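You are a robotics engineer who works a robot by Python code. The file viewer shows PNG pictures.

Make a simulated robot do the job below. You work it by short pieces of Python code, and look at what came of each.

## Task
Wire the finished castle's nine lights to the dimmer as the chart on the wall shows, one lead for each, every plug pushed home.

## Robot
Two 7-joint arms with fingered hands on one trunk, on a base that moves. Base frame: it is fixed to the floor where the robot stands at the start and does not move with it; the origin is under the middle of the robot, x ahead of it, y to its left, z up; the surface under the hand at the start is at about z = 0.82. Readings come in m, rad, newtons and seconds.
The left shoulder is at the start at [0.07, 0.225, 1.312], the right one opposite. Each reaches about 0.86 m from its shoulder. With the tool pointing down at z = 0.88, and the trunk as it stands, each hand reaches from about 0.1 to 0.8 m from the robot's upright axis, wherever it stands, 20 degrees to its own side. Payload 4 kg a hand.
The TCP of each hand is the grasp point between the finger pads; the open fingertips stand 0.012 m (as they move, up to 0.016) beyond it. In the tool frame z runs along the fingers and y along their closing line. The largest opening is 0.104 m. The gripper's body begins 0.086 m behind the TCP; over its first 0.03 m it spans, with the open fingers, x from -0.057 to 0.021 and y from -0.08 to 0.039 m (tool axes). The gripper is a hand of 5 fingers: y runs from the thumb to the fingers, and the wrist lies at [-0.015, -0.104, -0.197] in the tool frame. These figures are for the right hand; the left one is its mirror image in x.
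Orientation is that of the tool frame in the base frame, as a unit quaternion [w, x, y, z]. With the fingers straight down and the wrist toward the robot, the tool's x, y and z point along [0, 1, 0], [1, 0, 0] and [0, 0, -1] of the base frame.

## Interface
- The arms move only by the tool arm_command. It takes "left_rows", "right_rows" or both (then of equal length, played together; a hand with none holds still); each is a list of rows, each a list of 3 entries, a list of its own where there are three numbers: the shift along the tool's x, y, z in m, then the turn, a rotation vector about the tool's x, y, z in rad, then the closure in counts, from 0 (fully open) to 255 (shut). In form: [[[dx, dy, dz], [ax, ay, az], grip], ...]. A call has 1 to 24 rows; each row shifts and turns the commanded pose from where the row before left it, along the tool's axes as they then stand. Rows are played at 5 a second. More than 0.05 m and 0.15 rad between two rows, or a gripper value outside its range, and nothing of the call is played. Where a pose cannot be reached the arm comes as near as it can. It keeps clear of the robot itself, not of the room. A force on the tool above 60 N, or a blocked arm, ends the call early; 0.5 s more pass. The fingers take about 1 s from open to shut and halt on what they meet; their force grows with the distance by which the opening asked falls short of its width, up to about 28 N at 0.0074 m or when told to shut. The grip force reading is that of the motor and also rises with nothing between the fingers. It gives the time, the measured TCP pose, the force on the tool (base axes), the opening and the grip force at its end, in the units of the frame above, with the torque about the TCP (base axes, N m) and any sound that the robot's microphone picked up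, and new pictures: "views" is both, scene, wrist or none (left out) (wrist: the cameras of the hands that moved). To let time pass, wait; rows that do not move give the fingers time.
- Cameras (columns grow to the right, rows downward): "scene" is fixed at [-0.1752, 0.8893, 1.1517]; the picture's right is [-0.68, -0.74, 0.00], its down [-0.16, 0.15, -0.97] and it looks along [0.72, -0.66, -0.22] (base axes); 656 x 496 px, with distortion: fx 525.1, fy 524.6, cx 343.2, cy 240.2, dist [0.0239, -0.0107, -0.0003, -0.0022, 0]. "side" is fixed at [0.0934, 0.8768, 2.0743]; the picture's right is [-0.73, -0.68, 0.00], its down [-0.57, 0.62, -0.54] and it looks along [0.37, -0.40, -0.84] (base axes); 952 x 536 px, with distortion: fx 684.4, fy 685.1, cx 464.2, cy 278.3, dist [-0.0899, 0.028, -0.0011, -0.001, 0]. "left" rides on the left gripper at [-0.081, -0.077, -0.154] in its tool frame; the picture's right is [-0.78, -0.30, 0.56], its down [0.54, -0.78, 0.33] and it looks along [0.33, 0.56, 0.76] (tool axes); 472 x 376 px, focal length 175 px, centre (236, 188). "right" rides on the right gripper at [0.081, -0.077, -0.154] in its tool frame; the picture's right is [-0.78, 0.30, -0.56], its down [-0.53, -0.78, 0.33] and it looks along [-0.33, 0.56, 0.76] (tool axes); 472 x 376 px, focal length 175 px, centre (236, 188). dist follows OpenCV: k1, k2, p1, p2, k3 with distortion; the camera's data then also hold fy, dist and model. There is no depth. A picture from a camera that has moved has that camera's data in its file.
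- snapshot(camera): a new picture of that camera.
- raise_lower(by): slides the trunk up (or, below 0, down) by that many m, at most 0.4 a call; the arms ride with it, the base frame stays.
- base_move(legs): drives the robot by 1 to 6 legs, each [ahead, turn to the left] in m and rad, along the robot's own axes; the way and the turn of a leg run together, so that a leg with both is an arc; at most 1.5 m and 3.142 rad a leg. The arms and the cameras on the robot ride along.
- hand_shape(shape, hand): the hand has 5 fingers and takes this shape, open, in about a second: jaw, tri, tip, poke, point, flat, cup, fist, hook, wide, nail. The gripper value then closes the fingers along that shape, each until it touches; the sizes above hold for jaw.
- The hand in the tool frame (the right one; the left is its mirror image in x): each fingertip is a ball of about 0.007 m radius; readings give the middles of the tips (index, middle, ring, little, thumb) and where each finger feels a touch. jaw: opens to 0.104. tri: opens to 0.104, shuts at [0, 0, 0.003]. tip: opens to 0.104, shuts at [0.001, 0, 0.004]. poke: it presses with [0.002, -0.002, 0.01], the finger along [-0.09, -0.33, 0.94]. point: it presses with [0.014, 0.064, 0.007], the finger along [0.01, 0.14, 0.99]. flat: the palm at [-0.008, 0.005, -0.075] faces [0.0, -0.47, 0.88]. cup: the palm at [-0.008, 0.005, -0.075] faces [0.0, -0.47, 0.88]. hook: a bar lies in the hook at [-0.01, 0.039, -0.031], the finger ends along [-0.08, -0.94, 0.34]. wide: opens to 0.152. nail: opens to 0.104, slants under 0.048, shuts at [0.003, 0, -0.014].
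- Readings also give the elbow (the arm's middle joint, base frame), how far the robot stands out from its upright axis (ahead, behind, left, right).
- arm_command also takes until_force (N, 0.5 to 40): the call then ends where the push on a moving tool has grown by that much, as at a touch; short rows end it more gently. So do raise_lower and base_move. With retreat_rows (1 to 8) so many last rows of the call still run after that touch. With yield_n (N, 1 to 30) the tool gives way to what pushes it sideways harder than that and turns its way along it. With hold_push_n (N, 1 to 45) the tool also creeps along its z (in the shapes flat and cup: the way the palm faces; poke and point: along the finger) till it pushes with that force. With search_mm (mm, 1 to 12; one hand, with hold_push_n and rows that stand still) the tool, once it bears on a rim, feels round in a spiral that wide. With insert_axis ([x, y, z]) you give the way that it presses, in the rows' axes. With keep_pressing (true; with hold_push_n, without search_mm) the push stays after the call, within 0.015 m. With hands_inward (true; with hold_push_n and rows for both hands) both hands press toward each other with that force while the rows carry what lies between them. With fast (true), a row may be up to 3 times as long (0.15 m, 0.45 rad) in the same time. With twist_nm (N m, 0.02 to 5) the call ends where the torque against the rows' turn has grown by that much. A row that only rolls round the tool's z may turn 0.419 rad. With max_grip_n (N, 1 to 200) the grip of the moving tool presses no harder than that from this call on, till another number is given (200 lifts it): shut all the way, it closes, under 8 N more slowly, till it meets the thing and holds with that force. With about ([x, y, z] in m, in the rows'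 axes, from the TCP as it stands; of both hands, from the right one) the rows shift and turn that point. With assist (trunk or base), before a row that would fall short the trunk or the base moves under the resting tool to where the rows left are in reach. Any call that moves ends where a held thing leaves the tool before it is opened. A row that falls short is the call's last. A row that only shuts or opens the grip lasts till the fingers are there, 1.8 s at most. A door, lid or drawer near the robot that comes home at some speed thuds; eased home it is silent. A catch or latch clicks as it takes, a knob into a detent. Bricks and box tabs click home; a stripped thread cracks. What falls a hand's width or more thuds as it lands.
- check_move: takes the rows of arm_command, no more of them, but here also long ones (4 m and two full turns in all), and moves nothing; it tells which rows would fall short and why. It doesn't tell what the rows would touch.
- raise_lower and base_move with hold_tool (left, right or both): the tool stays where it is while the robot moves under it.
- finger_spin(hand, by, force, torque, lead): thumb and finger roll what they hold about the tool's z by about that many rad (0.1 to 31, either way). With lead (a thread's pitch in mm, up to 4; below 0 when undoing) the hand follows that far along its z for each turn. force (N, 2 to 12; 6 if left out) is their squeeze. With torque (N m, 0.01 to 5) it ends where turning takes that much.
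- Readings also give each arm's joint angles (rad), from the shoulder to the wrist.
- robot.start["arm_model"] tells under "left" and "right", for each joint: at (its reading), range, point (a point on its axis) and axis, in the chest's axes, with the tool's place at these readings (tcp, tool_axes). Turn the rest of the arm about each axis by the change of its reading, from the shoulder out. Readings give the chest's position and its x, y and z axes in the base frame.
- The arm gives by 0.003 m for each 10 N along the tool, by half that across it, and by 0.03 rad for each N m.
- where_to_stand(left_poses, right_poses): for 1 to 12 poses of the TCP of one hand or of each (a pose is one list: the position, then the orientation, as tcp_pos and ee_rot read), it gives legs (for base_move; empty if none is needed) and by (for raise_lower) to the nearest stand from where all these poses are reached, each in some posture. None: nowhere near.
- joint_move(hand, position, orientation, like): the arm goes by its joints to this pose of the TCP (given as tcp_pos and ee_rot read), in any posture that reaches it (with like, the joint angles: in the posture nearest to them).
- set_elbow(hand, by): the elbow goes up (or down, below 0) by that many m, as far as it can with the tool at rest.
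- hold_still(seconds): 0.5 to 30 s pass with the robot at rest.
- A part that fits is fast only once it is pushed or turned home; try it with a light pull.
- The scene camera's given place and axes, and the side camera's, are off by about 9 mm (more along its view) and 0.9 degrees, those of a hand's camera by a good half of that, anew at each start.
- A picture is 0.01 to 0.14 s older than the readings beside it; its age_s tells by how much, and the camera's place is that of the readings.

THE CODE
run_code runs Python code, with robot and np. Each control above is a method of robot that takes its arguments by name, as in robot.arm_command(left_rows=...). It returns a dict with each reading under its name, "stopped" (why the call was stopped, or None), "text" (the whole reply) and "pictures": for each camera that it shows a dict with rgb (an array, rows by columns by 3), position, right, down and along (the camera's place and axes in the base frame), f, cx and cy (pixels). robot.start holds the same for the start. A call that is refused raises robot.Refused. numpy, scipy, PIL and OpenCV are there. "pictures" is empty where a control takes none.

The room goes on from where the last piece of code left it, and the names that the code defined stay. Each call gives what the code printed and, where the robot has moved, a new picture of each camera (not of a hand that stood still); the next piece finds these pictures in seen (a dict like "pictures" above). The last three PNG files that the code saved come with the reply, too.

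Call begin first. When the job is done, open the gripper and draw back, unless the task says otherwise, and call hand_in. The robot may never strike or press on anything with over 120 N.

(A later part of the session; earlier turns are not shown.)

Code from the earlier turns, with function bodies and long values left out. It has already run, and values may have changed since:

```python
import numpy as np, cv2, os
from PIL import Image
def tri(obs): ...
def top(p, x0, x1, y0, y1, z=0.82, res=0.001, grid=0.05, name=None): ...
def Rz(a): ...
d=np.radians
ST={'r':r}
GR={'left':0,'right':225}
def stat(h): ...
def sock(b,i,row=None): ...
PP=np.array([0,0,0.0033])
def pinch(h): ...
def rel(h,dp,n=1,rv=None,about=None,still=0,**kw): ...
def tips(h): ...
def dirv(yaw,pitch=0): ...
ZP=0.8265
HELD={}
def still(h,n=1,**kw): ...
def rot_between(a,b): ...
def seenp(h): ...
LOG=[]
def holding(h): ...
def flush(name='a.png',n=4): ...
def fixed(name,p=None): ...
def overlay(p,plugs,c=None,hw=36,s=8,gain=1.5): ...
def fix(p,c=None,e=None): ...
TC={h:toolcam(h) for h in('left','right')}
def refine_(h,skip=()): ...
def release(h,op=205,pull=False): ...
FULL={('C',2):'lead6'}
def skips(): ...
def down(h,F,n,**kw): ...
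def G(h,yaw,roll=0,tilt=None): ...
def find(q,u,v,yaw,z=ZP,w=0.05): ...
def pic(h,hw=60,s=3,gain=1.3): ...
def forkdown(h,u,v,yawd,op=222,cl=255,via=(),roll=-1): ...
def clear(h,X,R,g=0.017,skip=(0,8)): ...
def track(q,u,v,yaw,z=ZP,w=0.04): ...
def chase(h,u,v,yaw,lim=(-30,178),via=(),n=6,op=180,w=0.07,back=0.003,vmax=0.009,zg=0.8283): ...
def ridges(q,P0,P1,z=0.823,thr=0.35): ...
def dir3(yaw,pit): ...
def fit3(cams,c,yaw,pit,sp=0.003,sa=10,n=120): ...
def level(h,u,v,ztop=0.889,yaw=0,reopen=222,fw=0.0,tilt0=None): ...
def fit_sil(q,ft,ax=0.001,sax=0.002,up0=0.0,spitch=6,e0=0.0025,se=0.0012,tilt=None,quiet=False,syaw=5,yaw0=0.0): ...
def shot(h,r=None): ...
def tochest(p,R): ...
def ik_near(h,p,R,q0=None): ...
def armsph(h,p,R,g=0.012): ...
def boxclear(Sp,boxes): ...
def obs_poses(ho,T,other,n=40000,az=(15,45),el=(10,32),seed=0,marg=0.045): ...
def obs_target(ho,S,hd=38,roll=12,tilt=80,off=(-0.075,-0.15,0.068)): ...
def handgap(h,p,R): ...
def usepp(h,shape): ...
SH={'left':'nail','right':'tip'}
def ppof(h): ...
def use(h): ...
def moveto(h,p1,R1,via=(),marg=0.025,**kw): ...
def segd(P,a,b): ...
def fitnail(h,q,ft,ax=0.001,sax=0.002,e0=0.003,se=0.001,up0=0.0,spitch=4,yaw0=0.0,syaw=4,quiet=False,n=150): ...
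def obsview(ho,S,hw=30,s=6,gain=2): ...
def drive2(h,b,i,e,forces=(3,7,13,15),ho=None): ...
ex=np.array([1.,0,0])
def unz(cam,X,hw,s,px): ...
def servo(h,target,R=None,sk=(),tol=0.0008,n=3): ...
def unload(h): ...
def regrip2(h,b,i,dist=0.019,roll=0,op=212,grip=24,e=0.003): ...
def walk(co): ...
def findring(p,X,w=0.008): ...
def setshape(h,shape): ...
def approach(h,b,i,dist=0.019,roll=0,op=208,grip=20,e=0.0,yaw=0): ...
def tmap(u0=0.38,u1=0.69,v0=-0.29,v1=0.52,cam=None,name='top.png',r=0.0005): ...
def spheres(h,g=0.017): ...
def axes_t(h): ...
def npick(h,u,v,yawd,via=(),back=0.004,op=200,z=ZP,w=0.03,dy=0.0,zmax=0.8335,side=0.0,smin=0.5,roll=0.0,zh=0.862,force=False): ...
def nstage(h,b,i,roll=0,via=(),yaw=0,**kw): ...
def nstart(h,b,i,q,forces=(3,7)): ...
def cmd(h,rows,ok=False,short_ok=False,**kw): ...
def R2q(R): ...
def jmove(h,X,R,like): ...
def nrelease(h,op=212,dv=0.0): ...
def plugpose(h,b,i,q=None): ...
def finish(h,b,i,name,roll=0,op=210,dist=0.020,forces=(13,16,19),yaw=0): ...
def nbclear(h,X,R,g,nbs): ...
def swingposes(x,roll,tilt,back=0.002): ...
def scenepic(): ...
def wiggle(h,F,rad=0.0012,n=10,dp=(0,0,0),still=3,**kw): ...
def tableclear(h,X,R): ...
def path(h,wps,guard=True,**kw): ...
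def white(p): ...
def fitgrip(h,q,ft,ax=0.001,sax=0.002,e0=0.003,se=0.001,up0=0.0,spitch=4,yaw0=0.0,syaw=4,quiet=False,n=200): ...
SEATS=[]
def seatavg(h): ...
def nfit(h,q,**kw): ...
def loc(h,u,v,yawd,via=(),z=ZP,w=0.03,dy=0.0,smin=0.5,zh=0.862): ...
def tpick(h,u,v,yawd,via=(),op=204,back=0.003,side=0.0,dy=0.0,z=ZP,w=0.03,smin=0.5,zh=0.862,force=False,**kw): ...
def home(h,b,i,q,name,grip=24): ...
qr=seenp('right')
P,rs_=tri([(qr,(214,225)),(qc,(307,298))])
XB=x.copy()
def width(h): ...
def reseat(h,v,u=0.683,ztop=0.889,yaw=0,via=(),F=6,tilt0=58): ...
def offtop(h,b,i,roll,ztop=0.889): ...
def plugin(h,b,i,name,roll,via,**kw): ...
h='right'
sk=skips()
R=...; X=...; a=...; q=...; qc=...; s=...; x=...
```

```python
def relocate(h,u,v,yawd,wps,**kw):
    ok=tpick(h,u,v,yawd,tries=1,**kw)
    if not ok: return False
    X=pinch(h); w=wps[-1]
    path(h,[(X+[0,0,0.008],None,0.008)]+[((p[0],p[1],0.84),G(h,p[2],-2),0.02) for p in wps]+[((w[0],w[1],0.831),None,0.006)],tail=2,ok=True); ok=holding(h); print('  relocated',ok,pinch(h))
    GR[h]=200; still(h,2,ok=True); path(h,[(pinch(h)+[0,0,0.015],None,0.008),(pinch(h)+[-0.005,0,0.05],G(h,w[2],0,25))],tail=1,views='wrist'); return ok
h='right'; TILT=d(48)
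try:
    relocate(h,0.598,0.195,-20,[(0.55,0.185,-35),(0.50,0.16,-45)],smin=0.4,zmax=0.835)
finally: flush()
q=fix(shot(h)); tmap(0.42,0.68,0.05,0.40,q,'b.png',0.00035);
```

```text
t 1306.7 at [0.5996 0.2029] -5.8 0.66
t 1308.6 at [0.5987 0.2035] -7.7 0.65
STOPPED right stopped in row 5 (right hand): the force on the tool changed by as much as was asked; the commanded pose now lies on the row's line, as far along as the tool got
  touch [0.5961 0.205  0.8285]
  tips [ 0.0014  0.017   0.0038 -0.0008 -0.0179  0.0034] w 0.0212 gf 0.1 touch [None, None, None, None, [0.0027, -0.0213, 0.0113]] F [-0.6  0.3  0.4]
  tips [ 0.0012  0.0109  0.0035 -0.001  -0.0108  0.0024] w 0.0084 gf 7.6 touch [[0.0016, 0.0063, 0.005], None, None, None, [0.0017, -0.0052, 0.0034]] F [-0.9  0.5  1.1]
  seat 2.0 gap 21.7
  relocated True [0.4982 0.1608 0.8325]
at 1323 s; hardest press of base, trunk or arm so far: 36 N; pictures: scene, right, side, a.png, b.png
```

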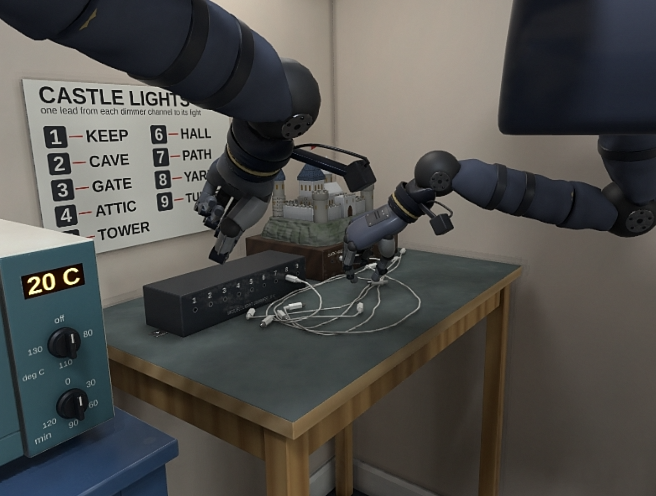

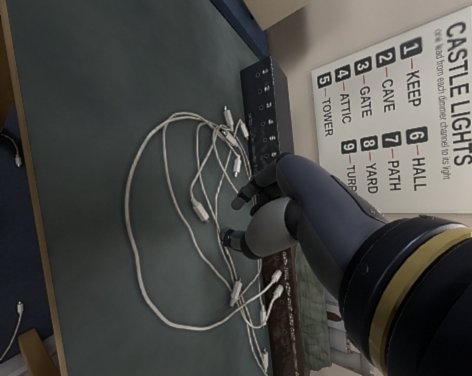

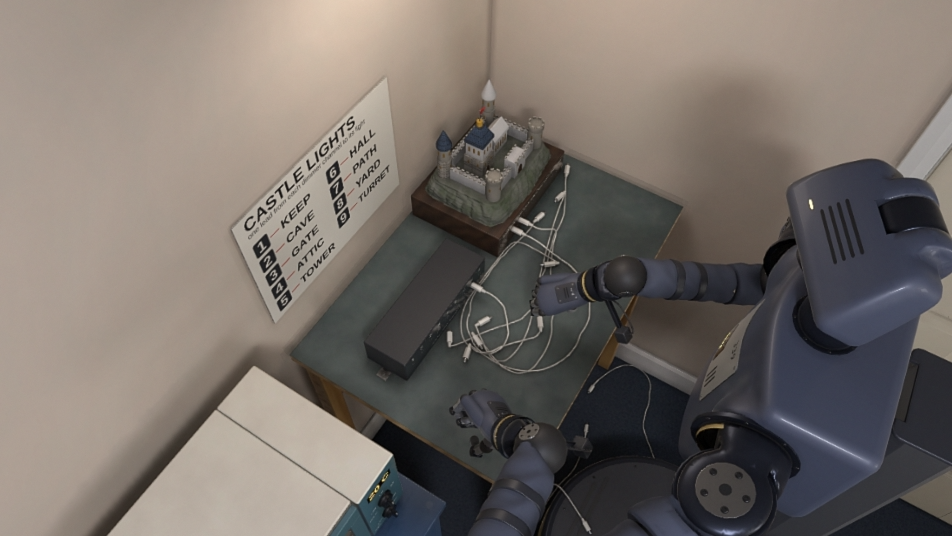

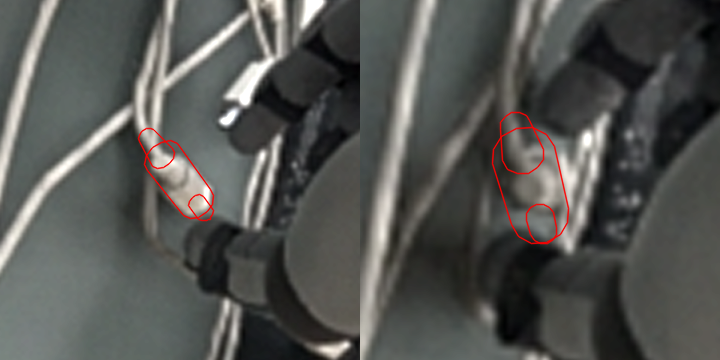

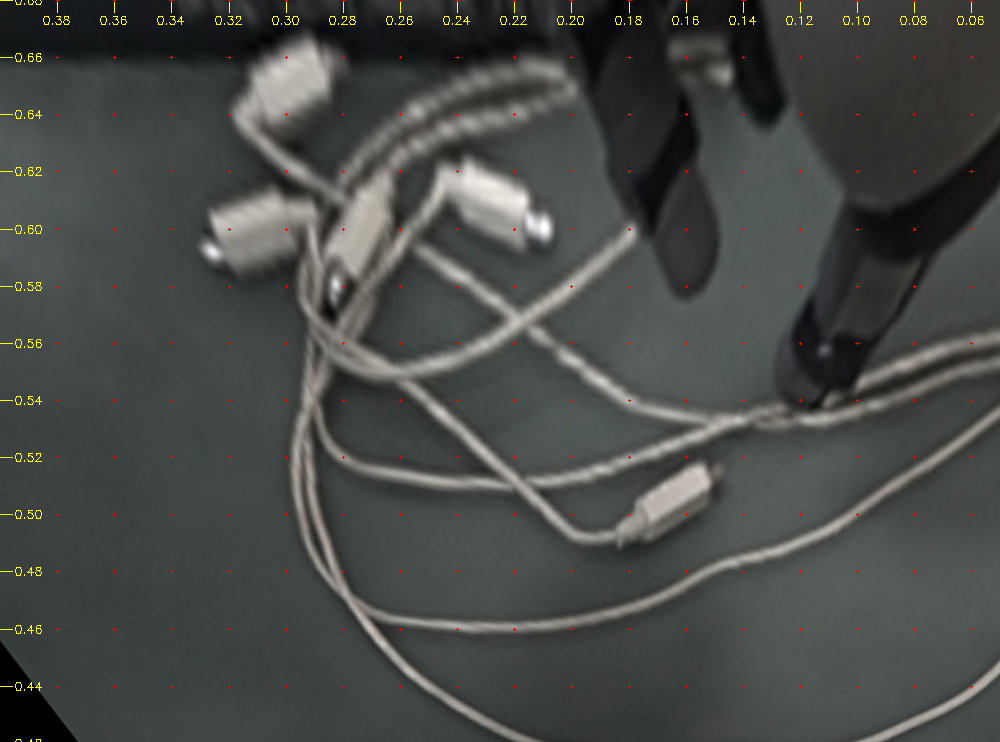

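```python
def ndepth(h):
    if not holding(h): return None
    r=ST['r']; t=r[h+'_touch']; f=np.array(r[h+'_fingertips']); return 0.5*(t[0][2]-f[0,2]+t[4][2]-f[4,2])
def npick(h,u,v,yawd,via=(),back=0.006,op=204,z=ZP,w=0.03,dy=0.0,zmax=0.8325,side=0.0,smin=0.5,roll=0.0,zh=0.862,force=False):
    use(h); GR[h]=op; x,q=loc(h,u,v,yawd,via,z,w,dy,smin,zh)
    if x is None: return False
    R=G(h,np.degrees(x[2])+dy,roll); X=np.r_[x[:2],0]-dirv(x[2])*back+R[:,1]*side*np.array([1,1,0])
    c=clear(h,X+[0,0,0.8284],R,0.018)
    if c[0]<-0.001 and not force: print('NO ROOM',c); return False
    path(h,[(X+[0,0,0.838],R,0.006)],start=(q['tp'],q['tR']))
    path(h,[(X+[0,0,0.822],R,0.003)],until_force=3,ok=True); down(h,3,3,views='wrist'); zz=pinch(h)[2]; print('  touch',pinch(h)); tips(h); pic(h,30,6,1.5)
    if zz>zmax: print('TOO HIGH'); return False
    for k in range(3):
        GR[h]=255; down(h,3,5,max_grip_n=6); tips(h); print('  z %.4f depth'%pinch(h)[2],ndepth(h))
        if holding(h) and width(h)>0.0055 and ndepth(h)<0.0058: break
        if k==2: print('POOR GRIP'); return False
        GR[h]=op+8; down(h,4,4)
    rel(h,(0,0,0.012),n=2,still=2,ok=True,max_grip_n=12,views='wrist'); tips(h); pic(h,30,6,1.5)
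    a0,dn=axes_t(h); HELD[h]=(PP+a0*back+dn*0.003,a0); ST['ax']=back; ST['yaw0']=dy*0.6*(1 if h=='left' else -1)
    return holding(h)
TILT=d(40); h='right'; q=None; sn=False
try:
    setshape(h,'nail')
    if npick(h,0.504,0.165,-58):
        q=nstage(h,'D',7,roll=20,via=[((0.53,0.185,0.87),G(h,-40,5)),((0.585,0.21,0.89),G(h,-8,15))])
        if q is not None and ST['fit'][4]>12: sn,q=home(h,'D',7,q,'lead2')
finally: flush()
```

```text
t 1329.9 at [0.5018 0.1632] -58.7 0.86
t 1331.5 at [0.5004 0.1647] -59.3 0.91
STOPPED right stopped in row 7 (right hand): the force on the tool changed by as much as was asked; the commanded pose now lies on the row's line, as far along as the tool got
  touch [0.4976 0.1702 0.8287]
  tips [ 0.0019  0.0187 -0.0137  0.0019 -0.0179 -0.015 ] w 0.021 gf 0.1 touch [[0.007, 0.0136, -0.0061], None, None, None, [0.0079, -0.0134, -0.008]] F [0.2 0.8 2.9]
  tips [ 0.0032  0.0097 -0.0132  0.003  -0.0134 -0.0146] w 0.0072 gf 5.8 touch [[0.0031, 0.0046, -0.0096], None, None, None, [0.0008, -0.0068, -0.0111]] F [0.7 1.6 3.5]
  z 0.8281 depth 0.00355
  tips [ 0.0038  0.0092 -0.0131  0.0022 -0.0137 -0.0147] w 0.006 gf 5.7 touch [[0.0013, 0.0036, -0.0105], None, None, None, [0.0, -0.0074, -0.0113]] F [-1.   0.7  0.1]
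  tips [ 0.0038  0.0092 -0.0131  0.0025 -0.0133 -0.0155] w 0.0057 gf 5.3 touch [[0.0019, 0.0044, -0.0102], None, None, None, [0.0012, -0.0086, -0.0112]] F [-0.4 -0.5  0.1]
rings [('D', 9)] shift mm [0.2 0.2 0.6] res 0.06
  nailfit: ax 5.4 e 1.6 yaw -3.1 noseup 3.2 score 28.4
t 1343.5 tip-sock [-10.3  -2.6   2.3]
rings [('D', 9)] shift mm [-0.1  0.  -0.2] res 0.02
  nailfit: ax 6.2 e 1.3 yaw -2.3 noseup 1.6 score 28.4
t 1345.5 tip-sock [-1.9 -0.1 -0.7] axis [ 1.     0.003 -0.026]
  tips [ 0.0038  0.0092 -0.0131  0.0026 -0.0131 -0.0153] w 0.0057 gf 5.2 touch [[0.001, 0.0048, -0.0099], None, None, None, [0.0009, -0.0082, -0.0115]] F [-0.3 -0.3 -0.9]
  pre [-2.   0.1 -0.8]
  tips [ 0.0039  0.0094 -0.0133  0.0035 -0.0133 -0.0144] w 0.0059 gf 12.0 touch [[0.0023, 0.0027, -0.0094], None, None, None, [-0.0004, -0.008, -0.0081]] F [-0.3 -1.   0.3]
  mean F [-1.5418 -0.2326  0.    ]
  nailfit: ax 5.9 e 1.4 yaw -6.2 noseup 6.8 score 32.2
t 1349.7 F 3 rigid [ 3.5 -0.1 -0.2] refit tip [ 3.  -1.2  2.6] centre [-18.4  -0.6   0.8] pinch -24.0
  tips [ 0.0039  0.0094 -0.0133  0.0049 -0.0131 -0.0149] w 0.0058 gf 12.3 touch [[0.0021, 0.005, -0.0103], None, None, None, [0.0012, -0.0077, -0.0091]] F [-5.8 -0.4  0.1]
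  mean F [-5.6824 -1.5331  0.84  ]
  nailfit: ax 5.0 e 1.3 yaw -9.1 noseup 9.0 score 35.2
t 1353.1 F 6 rigid [ 5.6 -0.6  2.2] refit tip [ 4.3 -1.3  3.3] centre [-16.9   0.1   0.4] pinch -21.4
  tips [ 0.0039  0.0094 -0.0133  0.003  -0.0139 -0.0147] w 0.0055 gf 23.6 touch [[0.0011, 0.0041, -0.0087], None, None, None, [-0.0001, -0.0081, -0.0085]] F [-7.7 -1.6  0.3]
  mean F [-8.1597 -1.2292  1.06  ]
  nailfit: ax 3.8 e 1.3 yaw -11.4 noseup 11.0 score 36.8
t 1355.8 F 10 rigid [ 6.8 -1.7  3. ] refit tip [ 5.7 -2.5  4.4] centre [-15.3  -0.6   0.5] pinch -18.9
  >> heard snap
  tips [ 0.0039  0.0094 -0.0133  0.0038 -0.0126 -0.0156] w 0.0052 gf 24.0 touch [[0.0015, 0.004, -0.0088], None, [-0.0335, 0.0128, -0.0333], None, [-0.0001, -0.0084, -0.0076]] F [-15.8  -2.8   1.1]
  mean F [-14.2437  -3.1026   1.18  ]
at 1359 s; hardest press of base, trunk or arm so far: 36 N; pictures: scene, right, side, a.png
```

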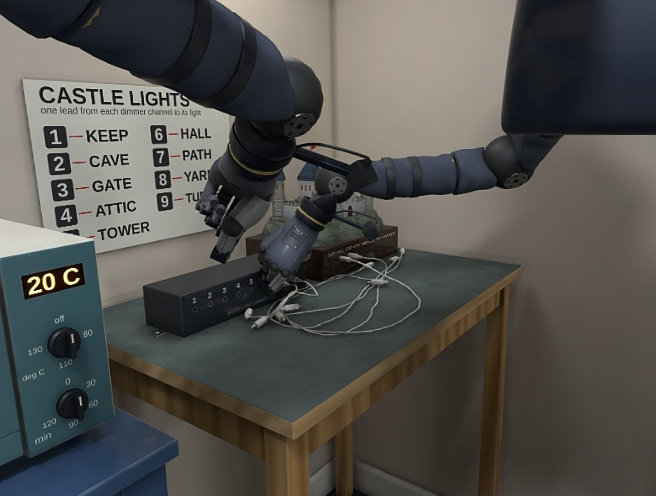

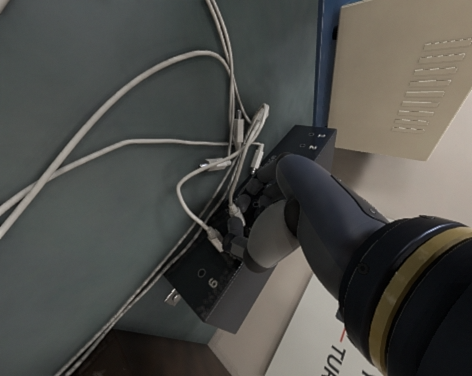

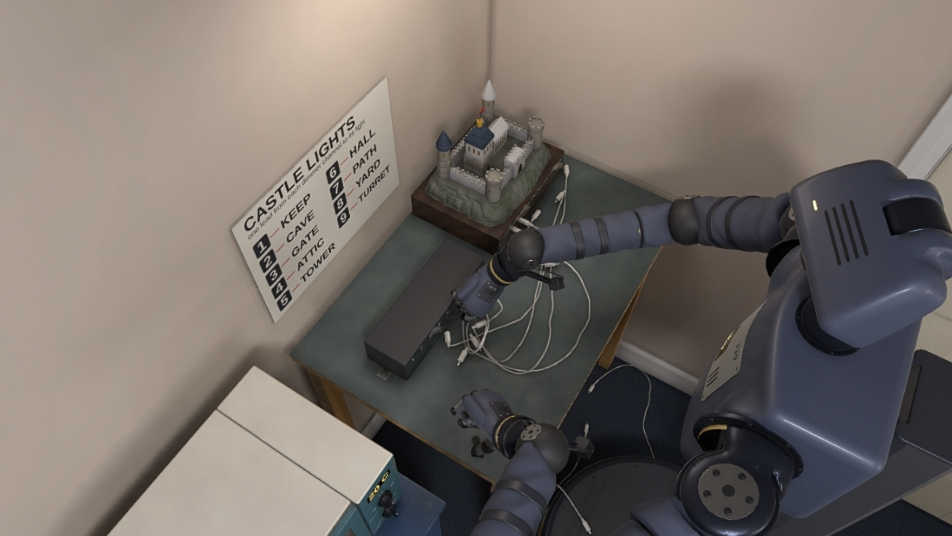

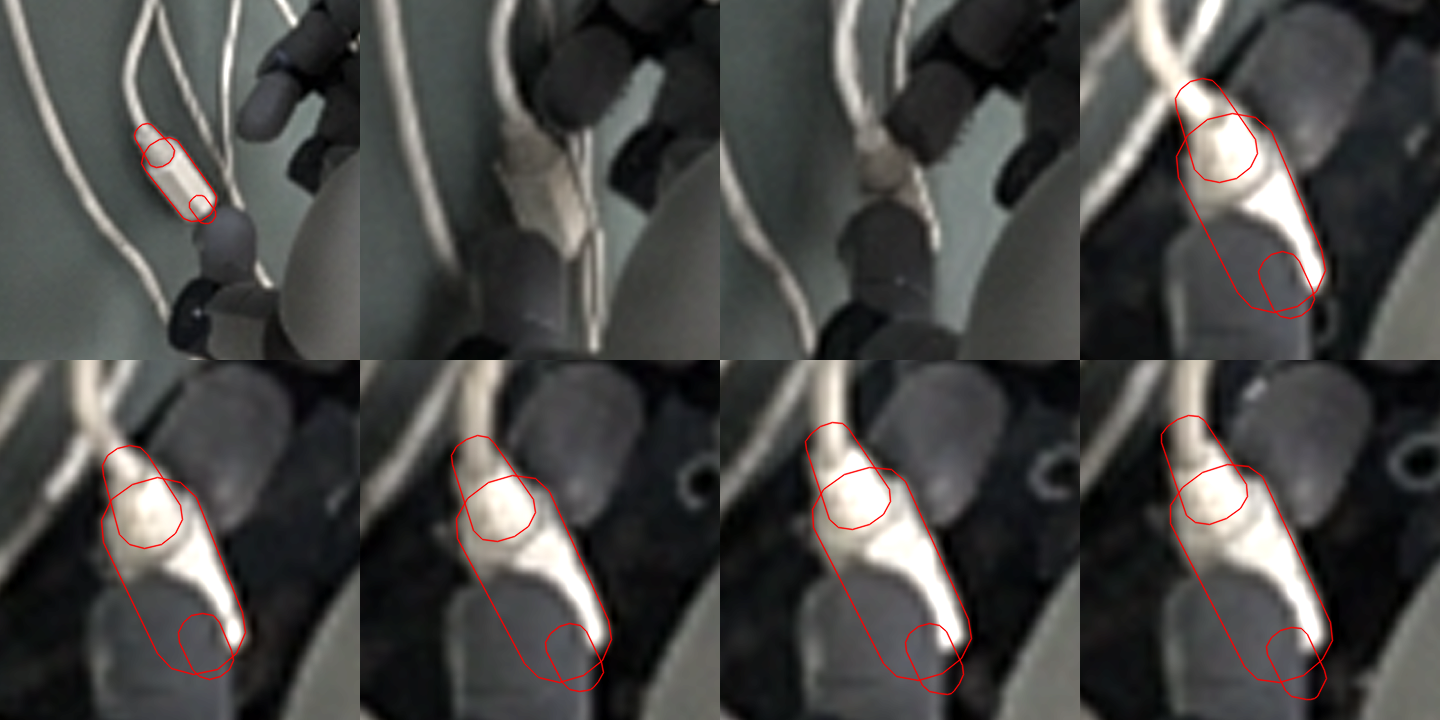

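```python
h='right'; FULL[('D',7)]='lead2'
try:
    nrelease(h); plugpose(h,'D',7)
    path(h,[((0.56,0.27,0.93),G(h,-40,0,22))],tail=2,views='wrist'); q=fix(shot(h)); tmap(0.46,0.68,0.12,0.42,q,'b.png',0.0003)
finally: flush()
```

```text
tips [ 0.003   0.0155 -0.014   0.0017 -0.0168 -0.0155] w 0.0184 gf 0.1 touch [None, None, [-0.0356, 0.0259, -0.0299], None, None] F [-1.7 -1.   0.3]
D 7 front face 1.1 mm yaw 2.0 pitch 0.7 score 0.93
at 1373 s; hardest press of base, trunk or arm so far: 36 N; pictures: scene, right, side, b.png, a.png
```

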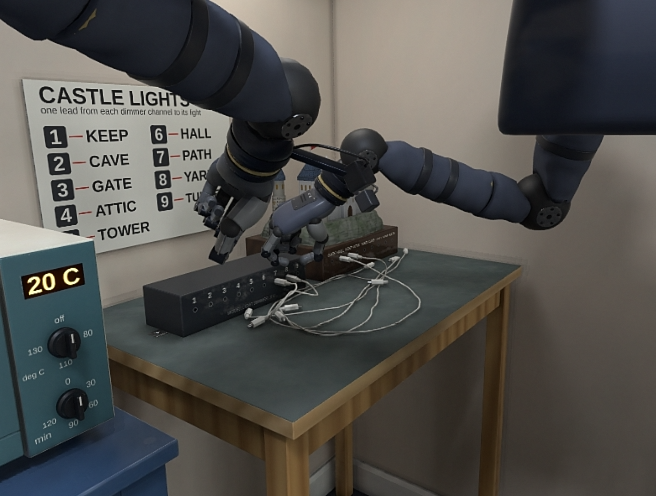

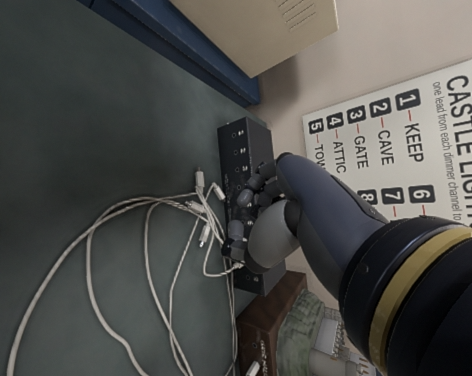

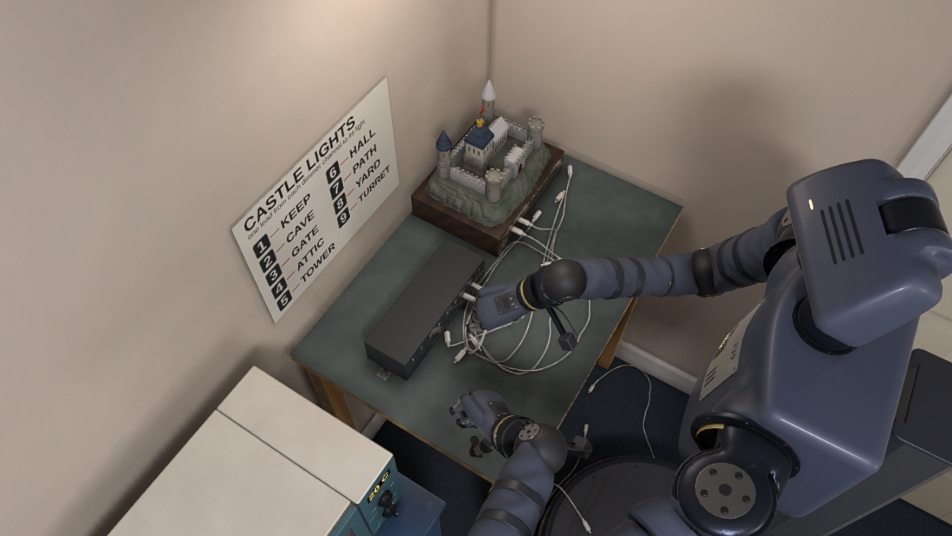

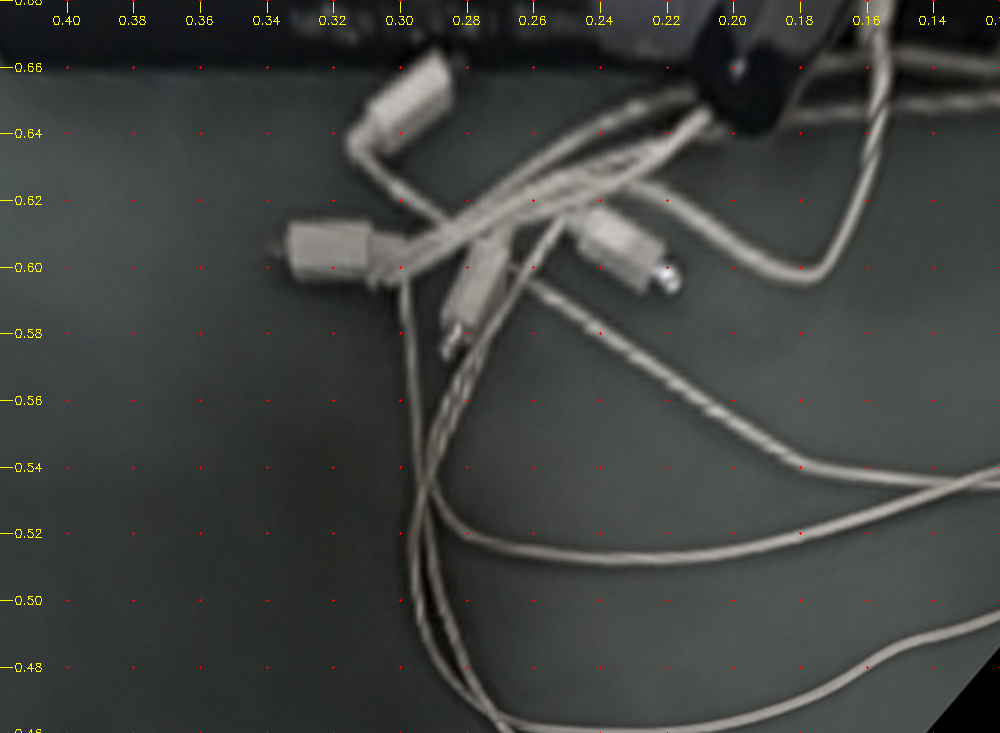

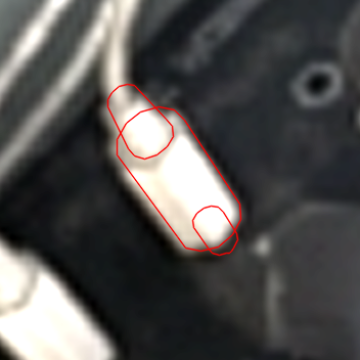

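```python
h='right'; TILT=d(48)
path('left',[((0.40,0.58,1.05),G('left',40,0,30))])
try:
    setshape(h,'tip')
    for dy in (0,15,25): print(dy,clear(h,(0.607,0.235,0.8284),G(h,-122+dy,-2)),nbclear(h,(0.607,0.235,0.8284),G(h,-122+dy,-2),0.017,[('D',7),('D',8)]))
    relocate(h,0.606,0.233,-122,[(0.56,0.235,-80),(0.49,0.30,-30),(0.44,0.38,10)],dy=22,via=[((0.59,0.245,0.895),G(h,-85,0,30))],zh=0.866)
finally: flush()
q=fix(shot(h)); tmap(0.38,0.68,0.12,0.50,q,'b.png',0.0004);
```

```text
!! left hand out of reach, approached as far as the arm can: row 2 (row 2: joint 4 at its end (1 is at the shoulder); short by 0.024 m and 0.0 rad)
left p [0.4548 0.526  1.0085] F [0.1 1.1 0. ] w 0.0233 gf 0.0 elb [0.25  0.838 1.281] q [ 1.38  1.2  -2.    2.51  0.18 -1.04  0.69]
Traceback (most recent call last):
  File "code147", line 2, in <module>
    path('left',[((0.40,0.58,1.05),G('left',40,0,30))])
    ~~~~^^^^^^^^^^^^^^^^^^^^^^^^^^^^^^^^^^^^^^^^^^^^^^^
  File "code136", line 10, in path
    return _path0(h,wps,**kw)
  File "code40", line 17, in path
    r=cmd(h,rows[i:i+24],**k2)
  File "code129", line 6, in cmd
    if not short_ok: stat(h); raise Halt('fell short')
                              ^^^^^^^^^^^^^^^^^^^^^^^^
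Halt: fell short
at 1380 s; hardest press of base, trunk or arm so far: 36 N; pictures: scene, left, side
```

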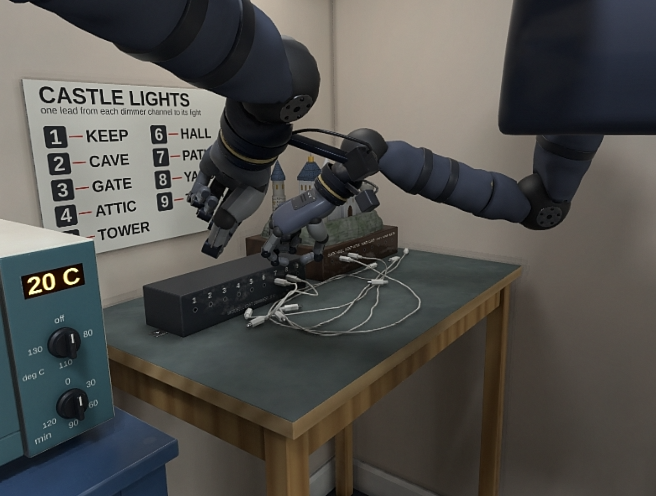

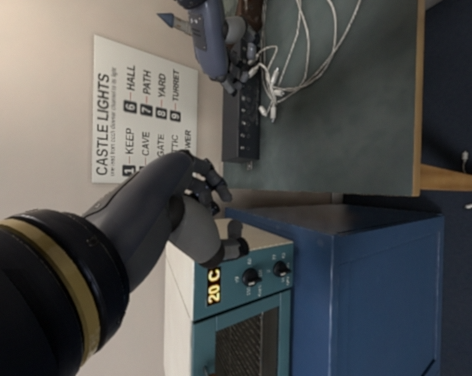

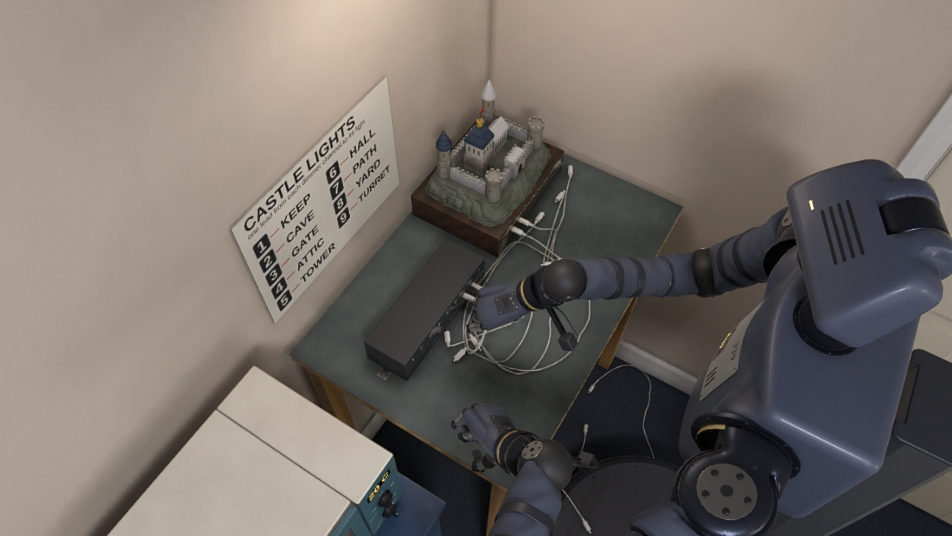

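```python
def parkleft(): path('left',[((0.49,0.55,1.06),G('left',30,0,35)),((0.54,0.70,1.16),G('left',35,0,45))]); stat('left')
parkleft()
h='right'; TILT=d(48)
try:
    setshape(h,'tip')
    for dy in (0,15,25): print(dy,clear(h,(0.607,0.235,0.8284),G(h,-122+dy,-2)),nbclear(h,(0.607,0.235,0.8284),G(h,-122+dy,-2),0.017,[('D',7),('D',8)]))
    relocate(h,0.606,0.233,-122,[(0.56,0.235,-80),(0.49,0.30,-30),(0.44,0.38,10)],dy=22,via=[((0.59,0.245,0.895),G(h,-85,0,30))],zh=0.866)
finally: flush()
q=fix(shot(h)); tmap(0.38,0.68,0.12,0.50,q,'b.png',0.0004);
```

```text
left p [0.5465 0.7125 1.1521] F [ 0.3 -0.7 -0.3] w 0.0233 gf 0.0 elb [0.108 0.867 1.311] q [ 1.73  1.67 -1.77  2.22  1.08 -0.66 -0.46]
0 (-0.007, 'dimmer', 4) [np.float64(9.9), np.float64(37.0)]
15 (0.0034, 'dimmer', 2) [np.float64(17.0), np.float64(45.5)]
25 (0.008, 'dimmer', 2) [np.float64(22.2), np.float64(51.2)]
t 1391.2 at [0.6042 0.2329] -121.1 0.86
t 1393.2 at [0.6048 0.234 ] -121.1 0.81
STOPPED right stopped in row 6 (right hand): the force on the tool changed by as much as was asked; the commanded pose now lies on the row's line, as far along as the tool got
  touch [0.6072 0.2369 0.8277]
  tips [ 0.0005  0.0169  0.0037 -0.0015 -0.0195  0.0029] w 0.0201 gf 0.0 touch [None, None, None, None, [0.0014, -0.0221, 0.0118]] F [ 0.8 -1.2  0.9]
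  tips [ 0.0011  0.0094  0.0058 -0.0012 -0.0115  0.0032] w 0.0039 gf 10.6 touch [[0.0015, 0.0063, 0.0059], None, None, None, [-0.0011, -0.0059, 0.0032]] F [ 1.6 -0.4  2.6]
  seat 0.2 gap 20.9
  relocated True [0.4393 0.3814 0.8311]
at 1409 s; hardest press of base, trunk or arm so far: 36 N; pictures: scene, right, left, side, a.png, b.png
```

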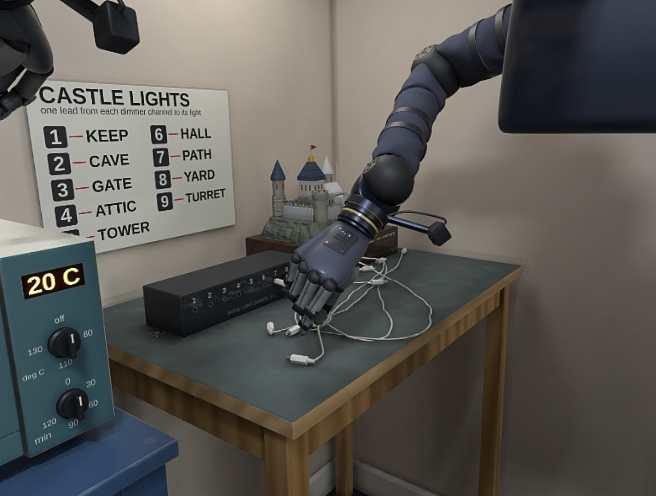

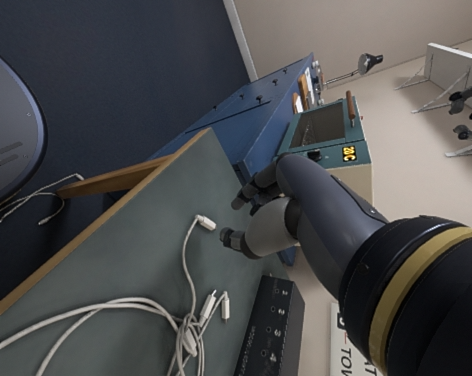

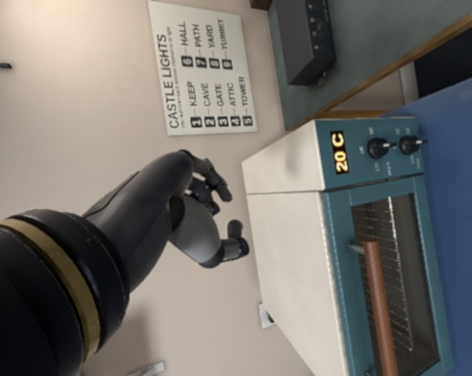

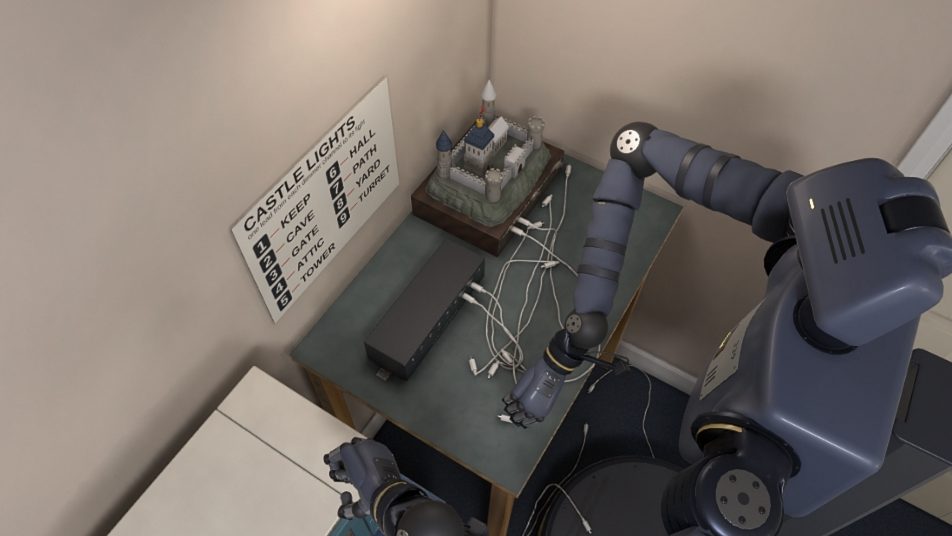

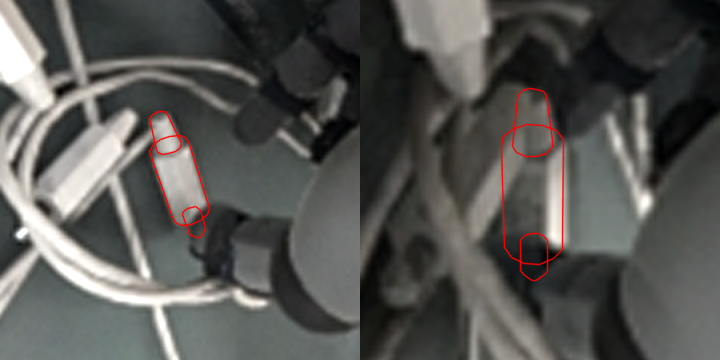

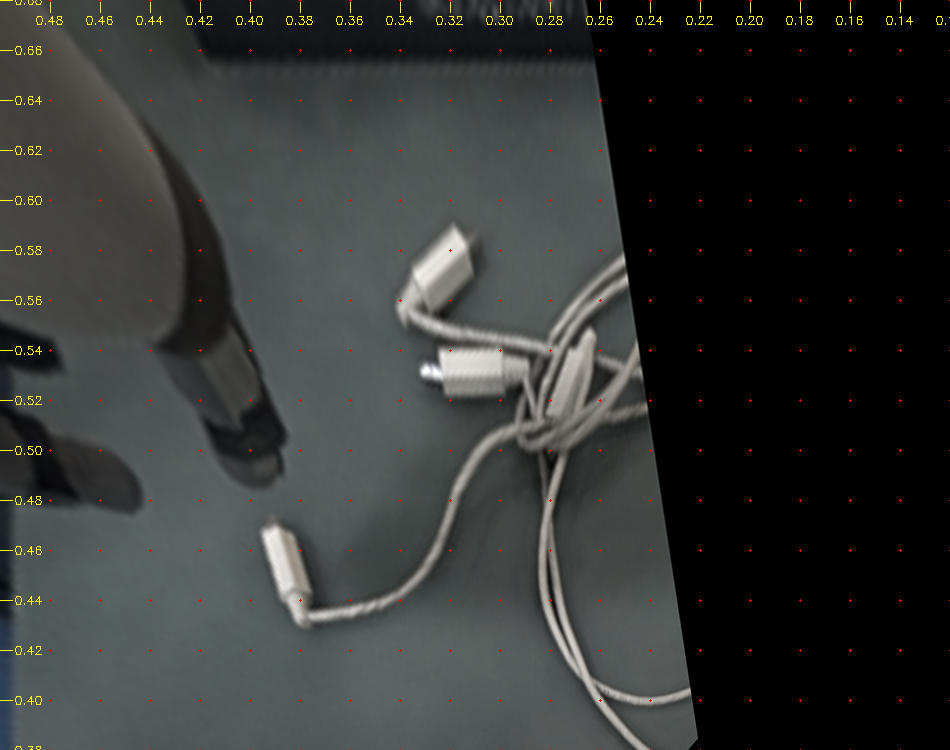

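```python
def camlook(h,T,azd,eld,L=0.12,hd=None,tilt=10,roll=0):
    # put the camera at distance L from T; azimuth = direction from T to camera
    R=G(h,hd,roll,tilt); C=np.array(T)+L*dir3(d(azd),d(eld)); p=C-R@TC[h]['position']; return p+R@ppof(h),R
h='right'; ims=[]
for X,R in (((0.56,0.20,0.872),G(h,-60,0,15)),((0.57,0.325,0.868),G(h,-25,0,30))):
    path(h,[((pinch(h)[0],pinch(h)[1],0.9),None),(np.array(X)+[0,0,0.03],R),(X,R)],tail=2,views='wrist'); q=fix(shot(h))
    ims.append(top(q,0.46,0.60,0.20,0.35,z=0.826,res=0.0002,grid=0.02)); print(q['position'])
Image.fromarray(np.hstack(ims)).save('b.png')
path(h,[((0.55,0.25,0.93),None),((0.50,-0.05,1.02),G(h,-10,0,35))],tail=1,views='wrist'); tmap(0.33);
```

```text
[0.4302 0.2622 1.0098]
[0.3988 0.3124 0.9671]
at 1427 s; hardest press of base, trunk or arm so far: 36 N; pictures: scene, right, side, b.png, top.png
```

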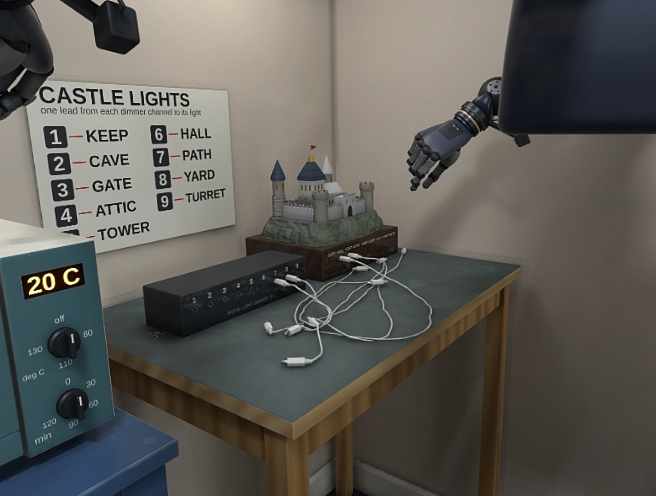

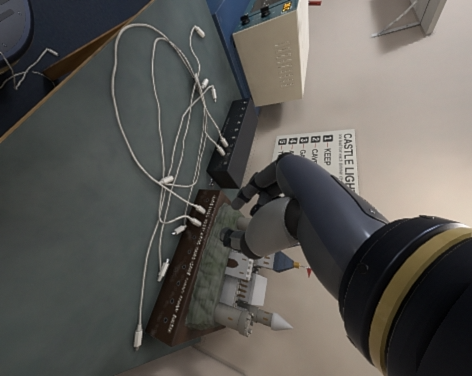

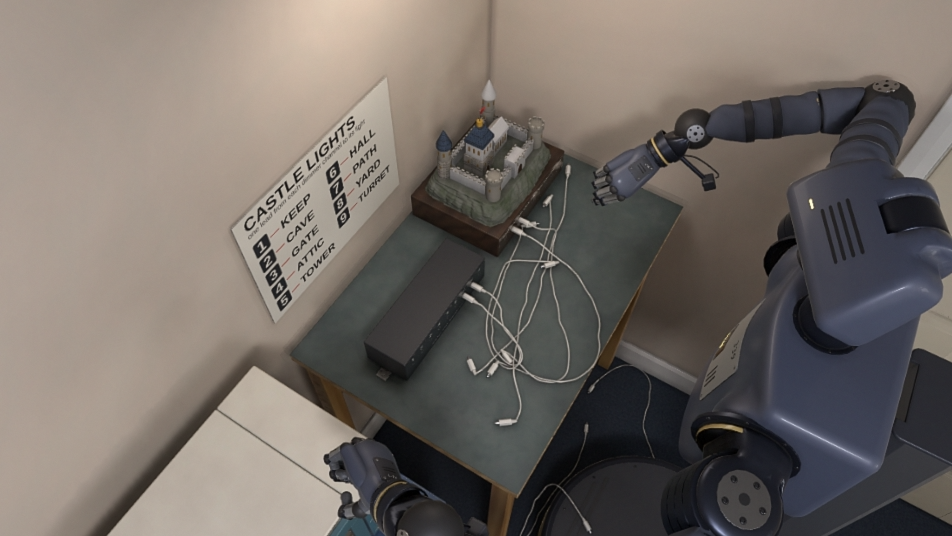

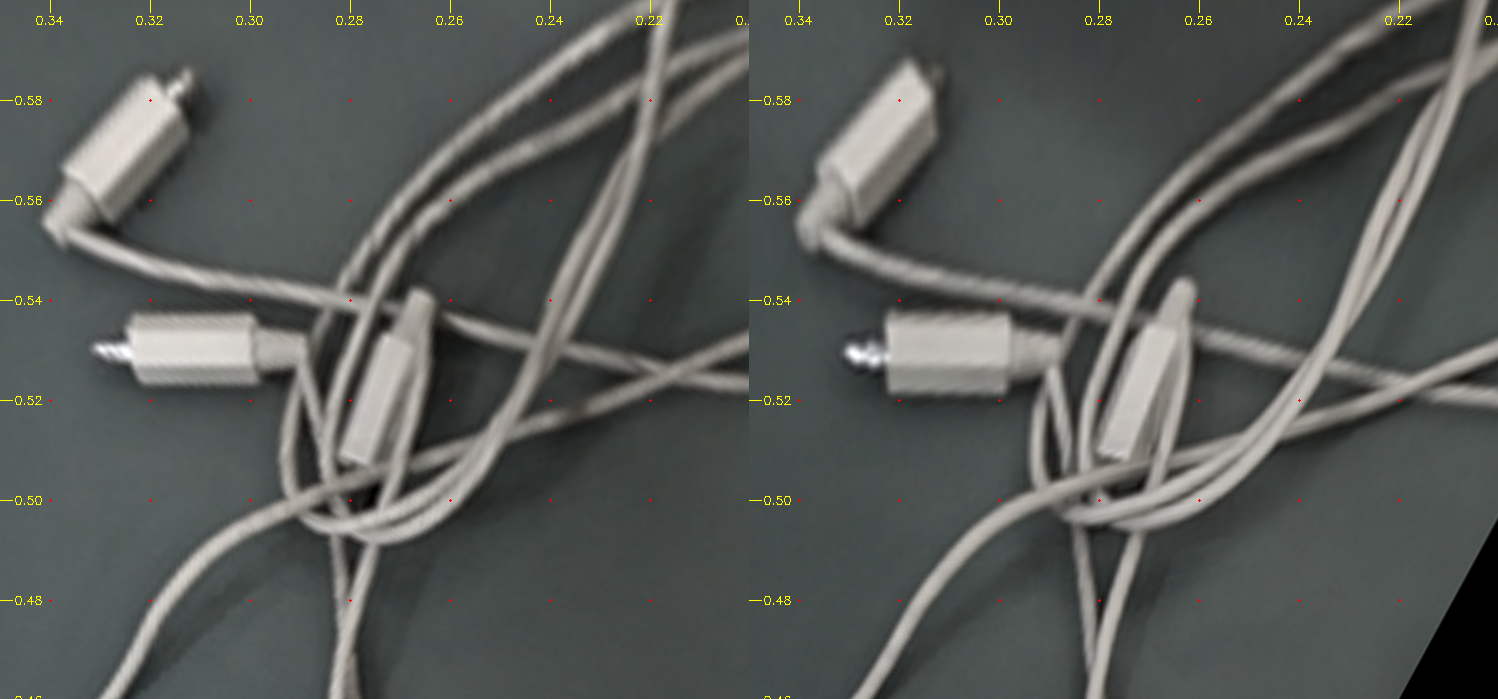

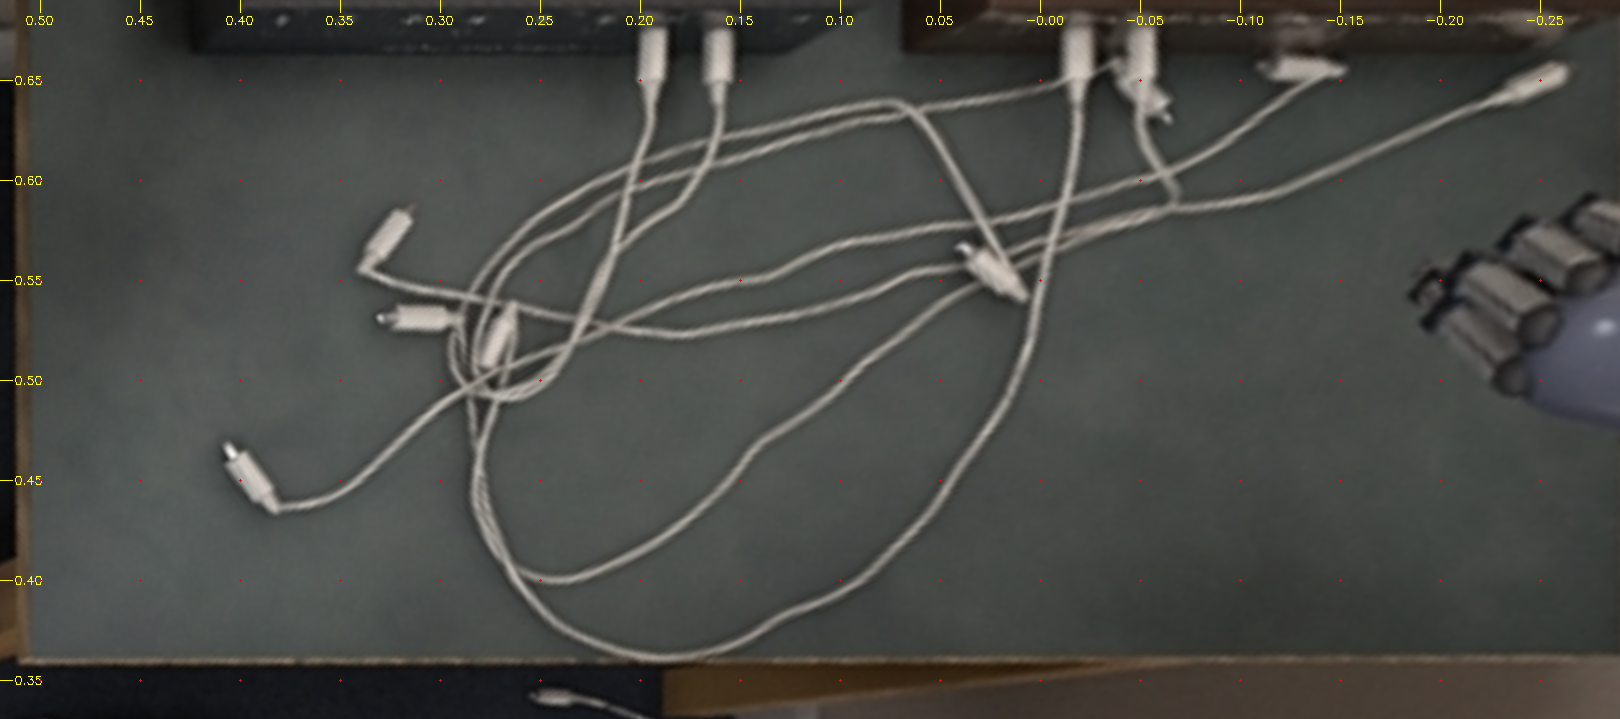

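```python
import inspect
print(SH, TILT, FULL)
print(pinch('right'), pinch('left'))
```

```text
{'left': 'nail', 'right': 'tip'} 0.8377580409572782 {('C', 2): 'lead6', ('C', 3): 'lead5', ('D', 8): 'lead1', ('D', 7): 'lead2'}
[ 0.5017 -0.0521  1.0214] [0.5485 0.7136 1.1487]
at 1427 s; hardest press of base, trunk or arm so far: 36 N; pictures: none, as the robot has not moved
```

```python
tmap()
```

```text
at 1431 s; hardest press of base, trunk or arm so far: 36 N; pictures: top.png
```

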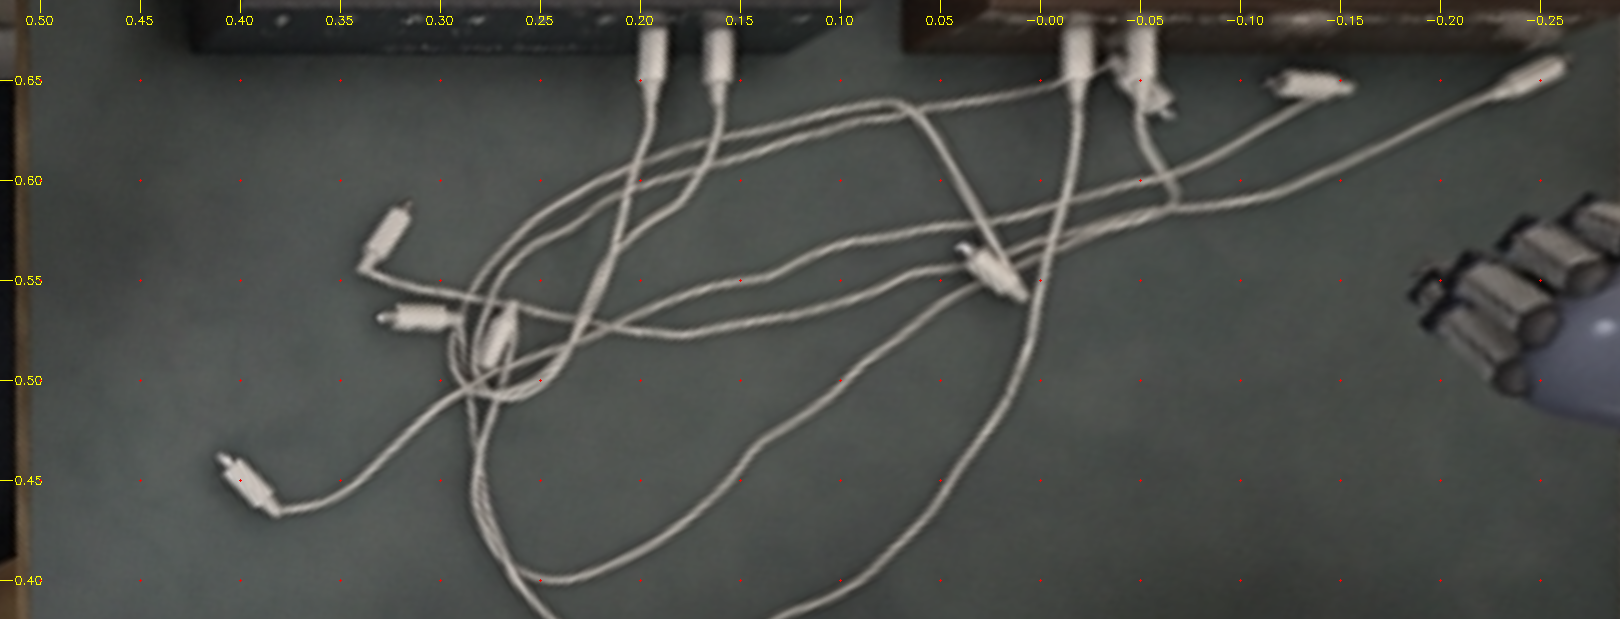

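```python
TILT=d(40); h='left'; use(h); GR[h]=204
path(h,[((0.49,0.55,1.06),G(h,20,0,30)),((0.47,0.33,0.95),G(h,20,0,25)),((0.455,0.275,0.862),G(h,20,0,25))],tail=1,views='wrist'); stat(h)
q=fix(shot(h)); print(q['position'])
top(q,0.37,0.57,0.2,0.36,z=0.823,res=0.0002,grid=0.02,name='a.png')
Image.fromarray(q['rgb']).resize((944,752),Image.LANCZOS).save('b.png')
```

```text
left p [0.4654 0.2772 0.8518] F [ 0.1 -0.4 -0.4] w 0.0209 gf 0.1 elb [0.368 0.649 1.125] q [ 0.93  0.39 -1.83  1.87  0.09 -0.96  0.61]
[0.3032 0.308  0.9613]
at 1441 s; hardest press of base, trunk or arm so far: 36 N; pictures: scene, left, side, a.png, b.png
```

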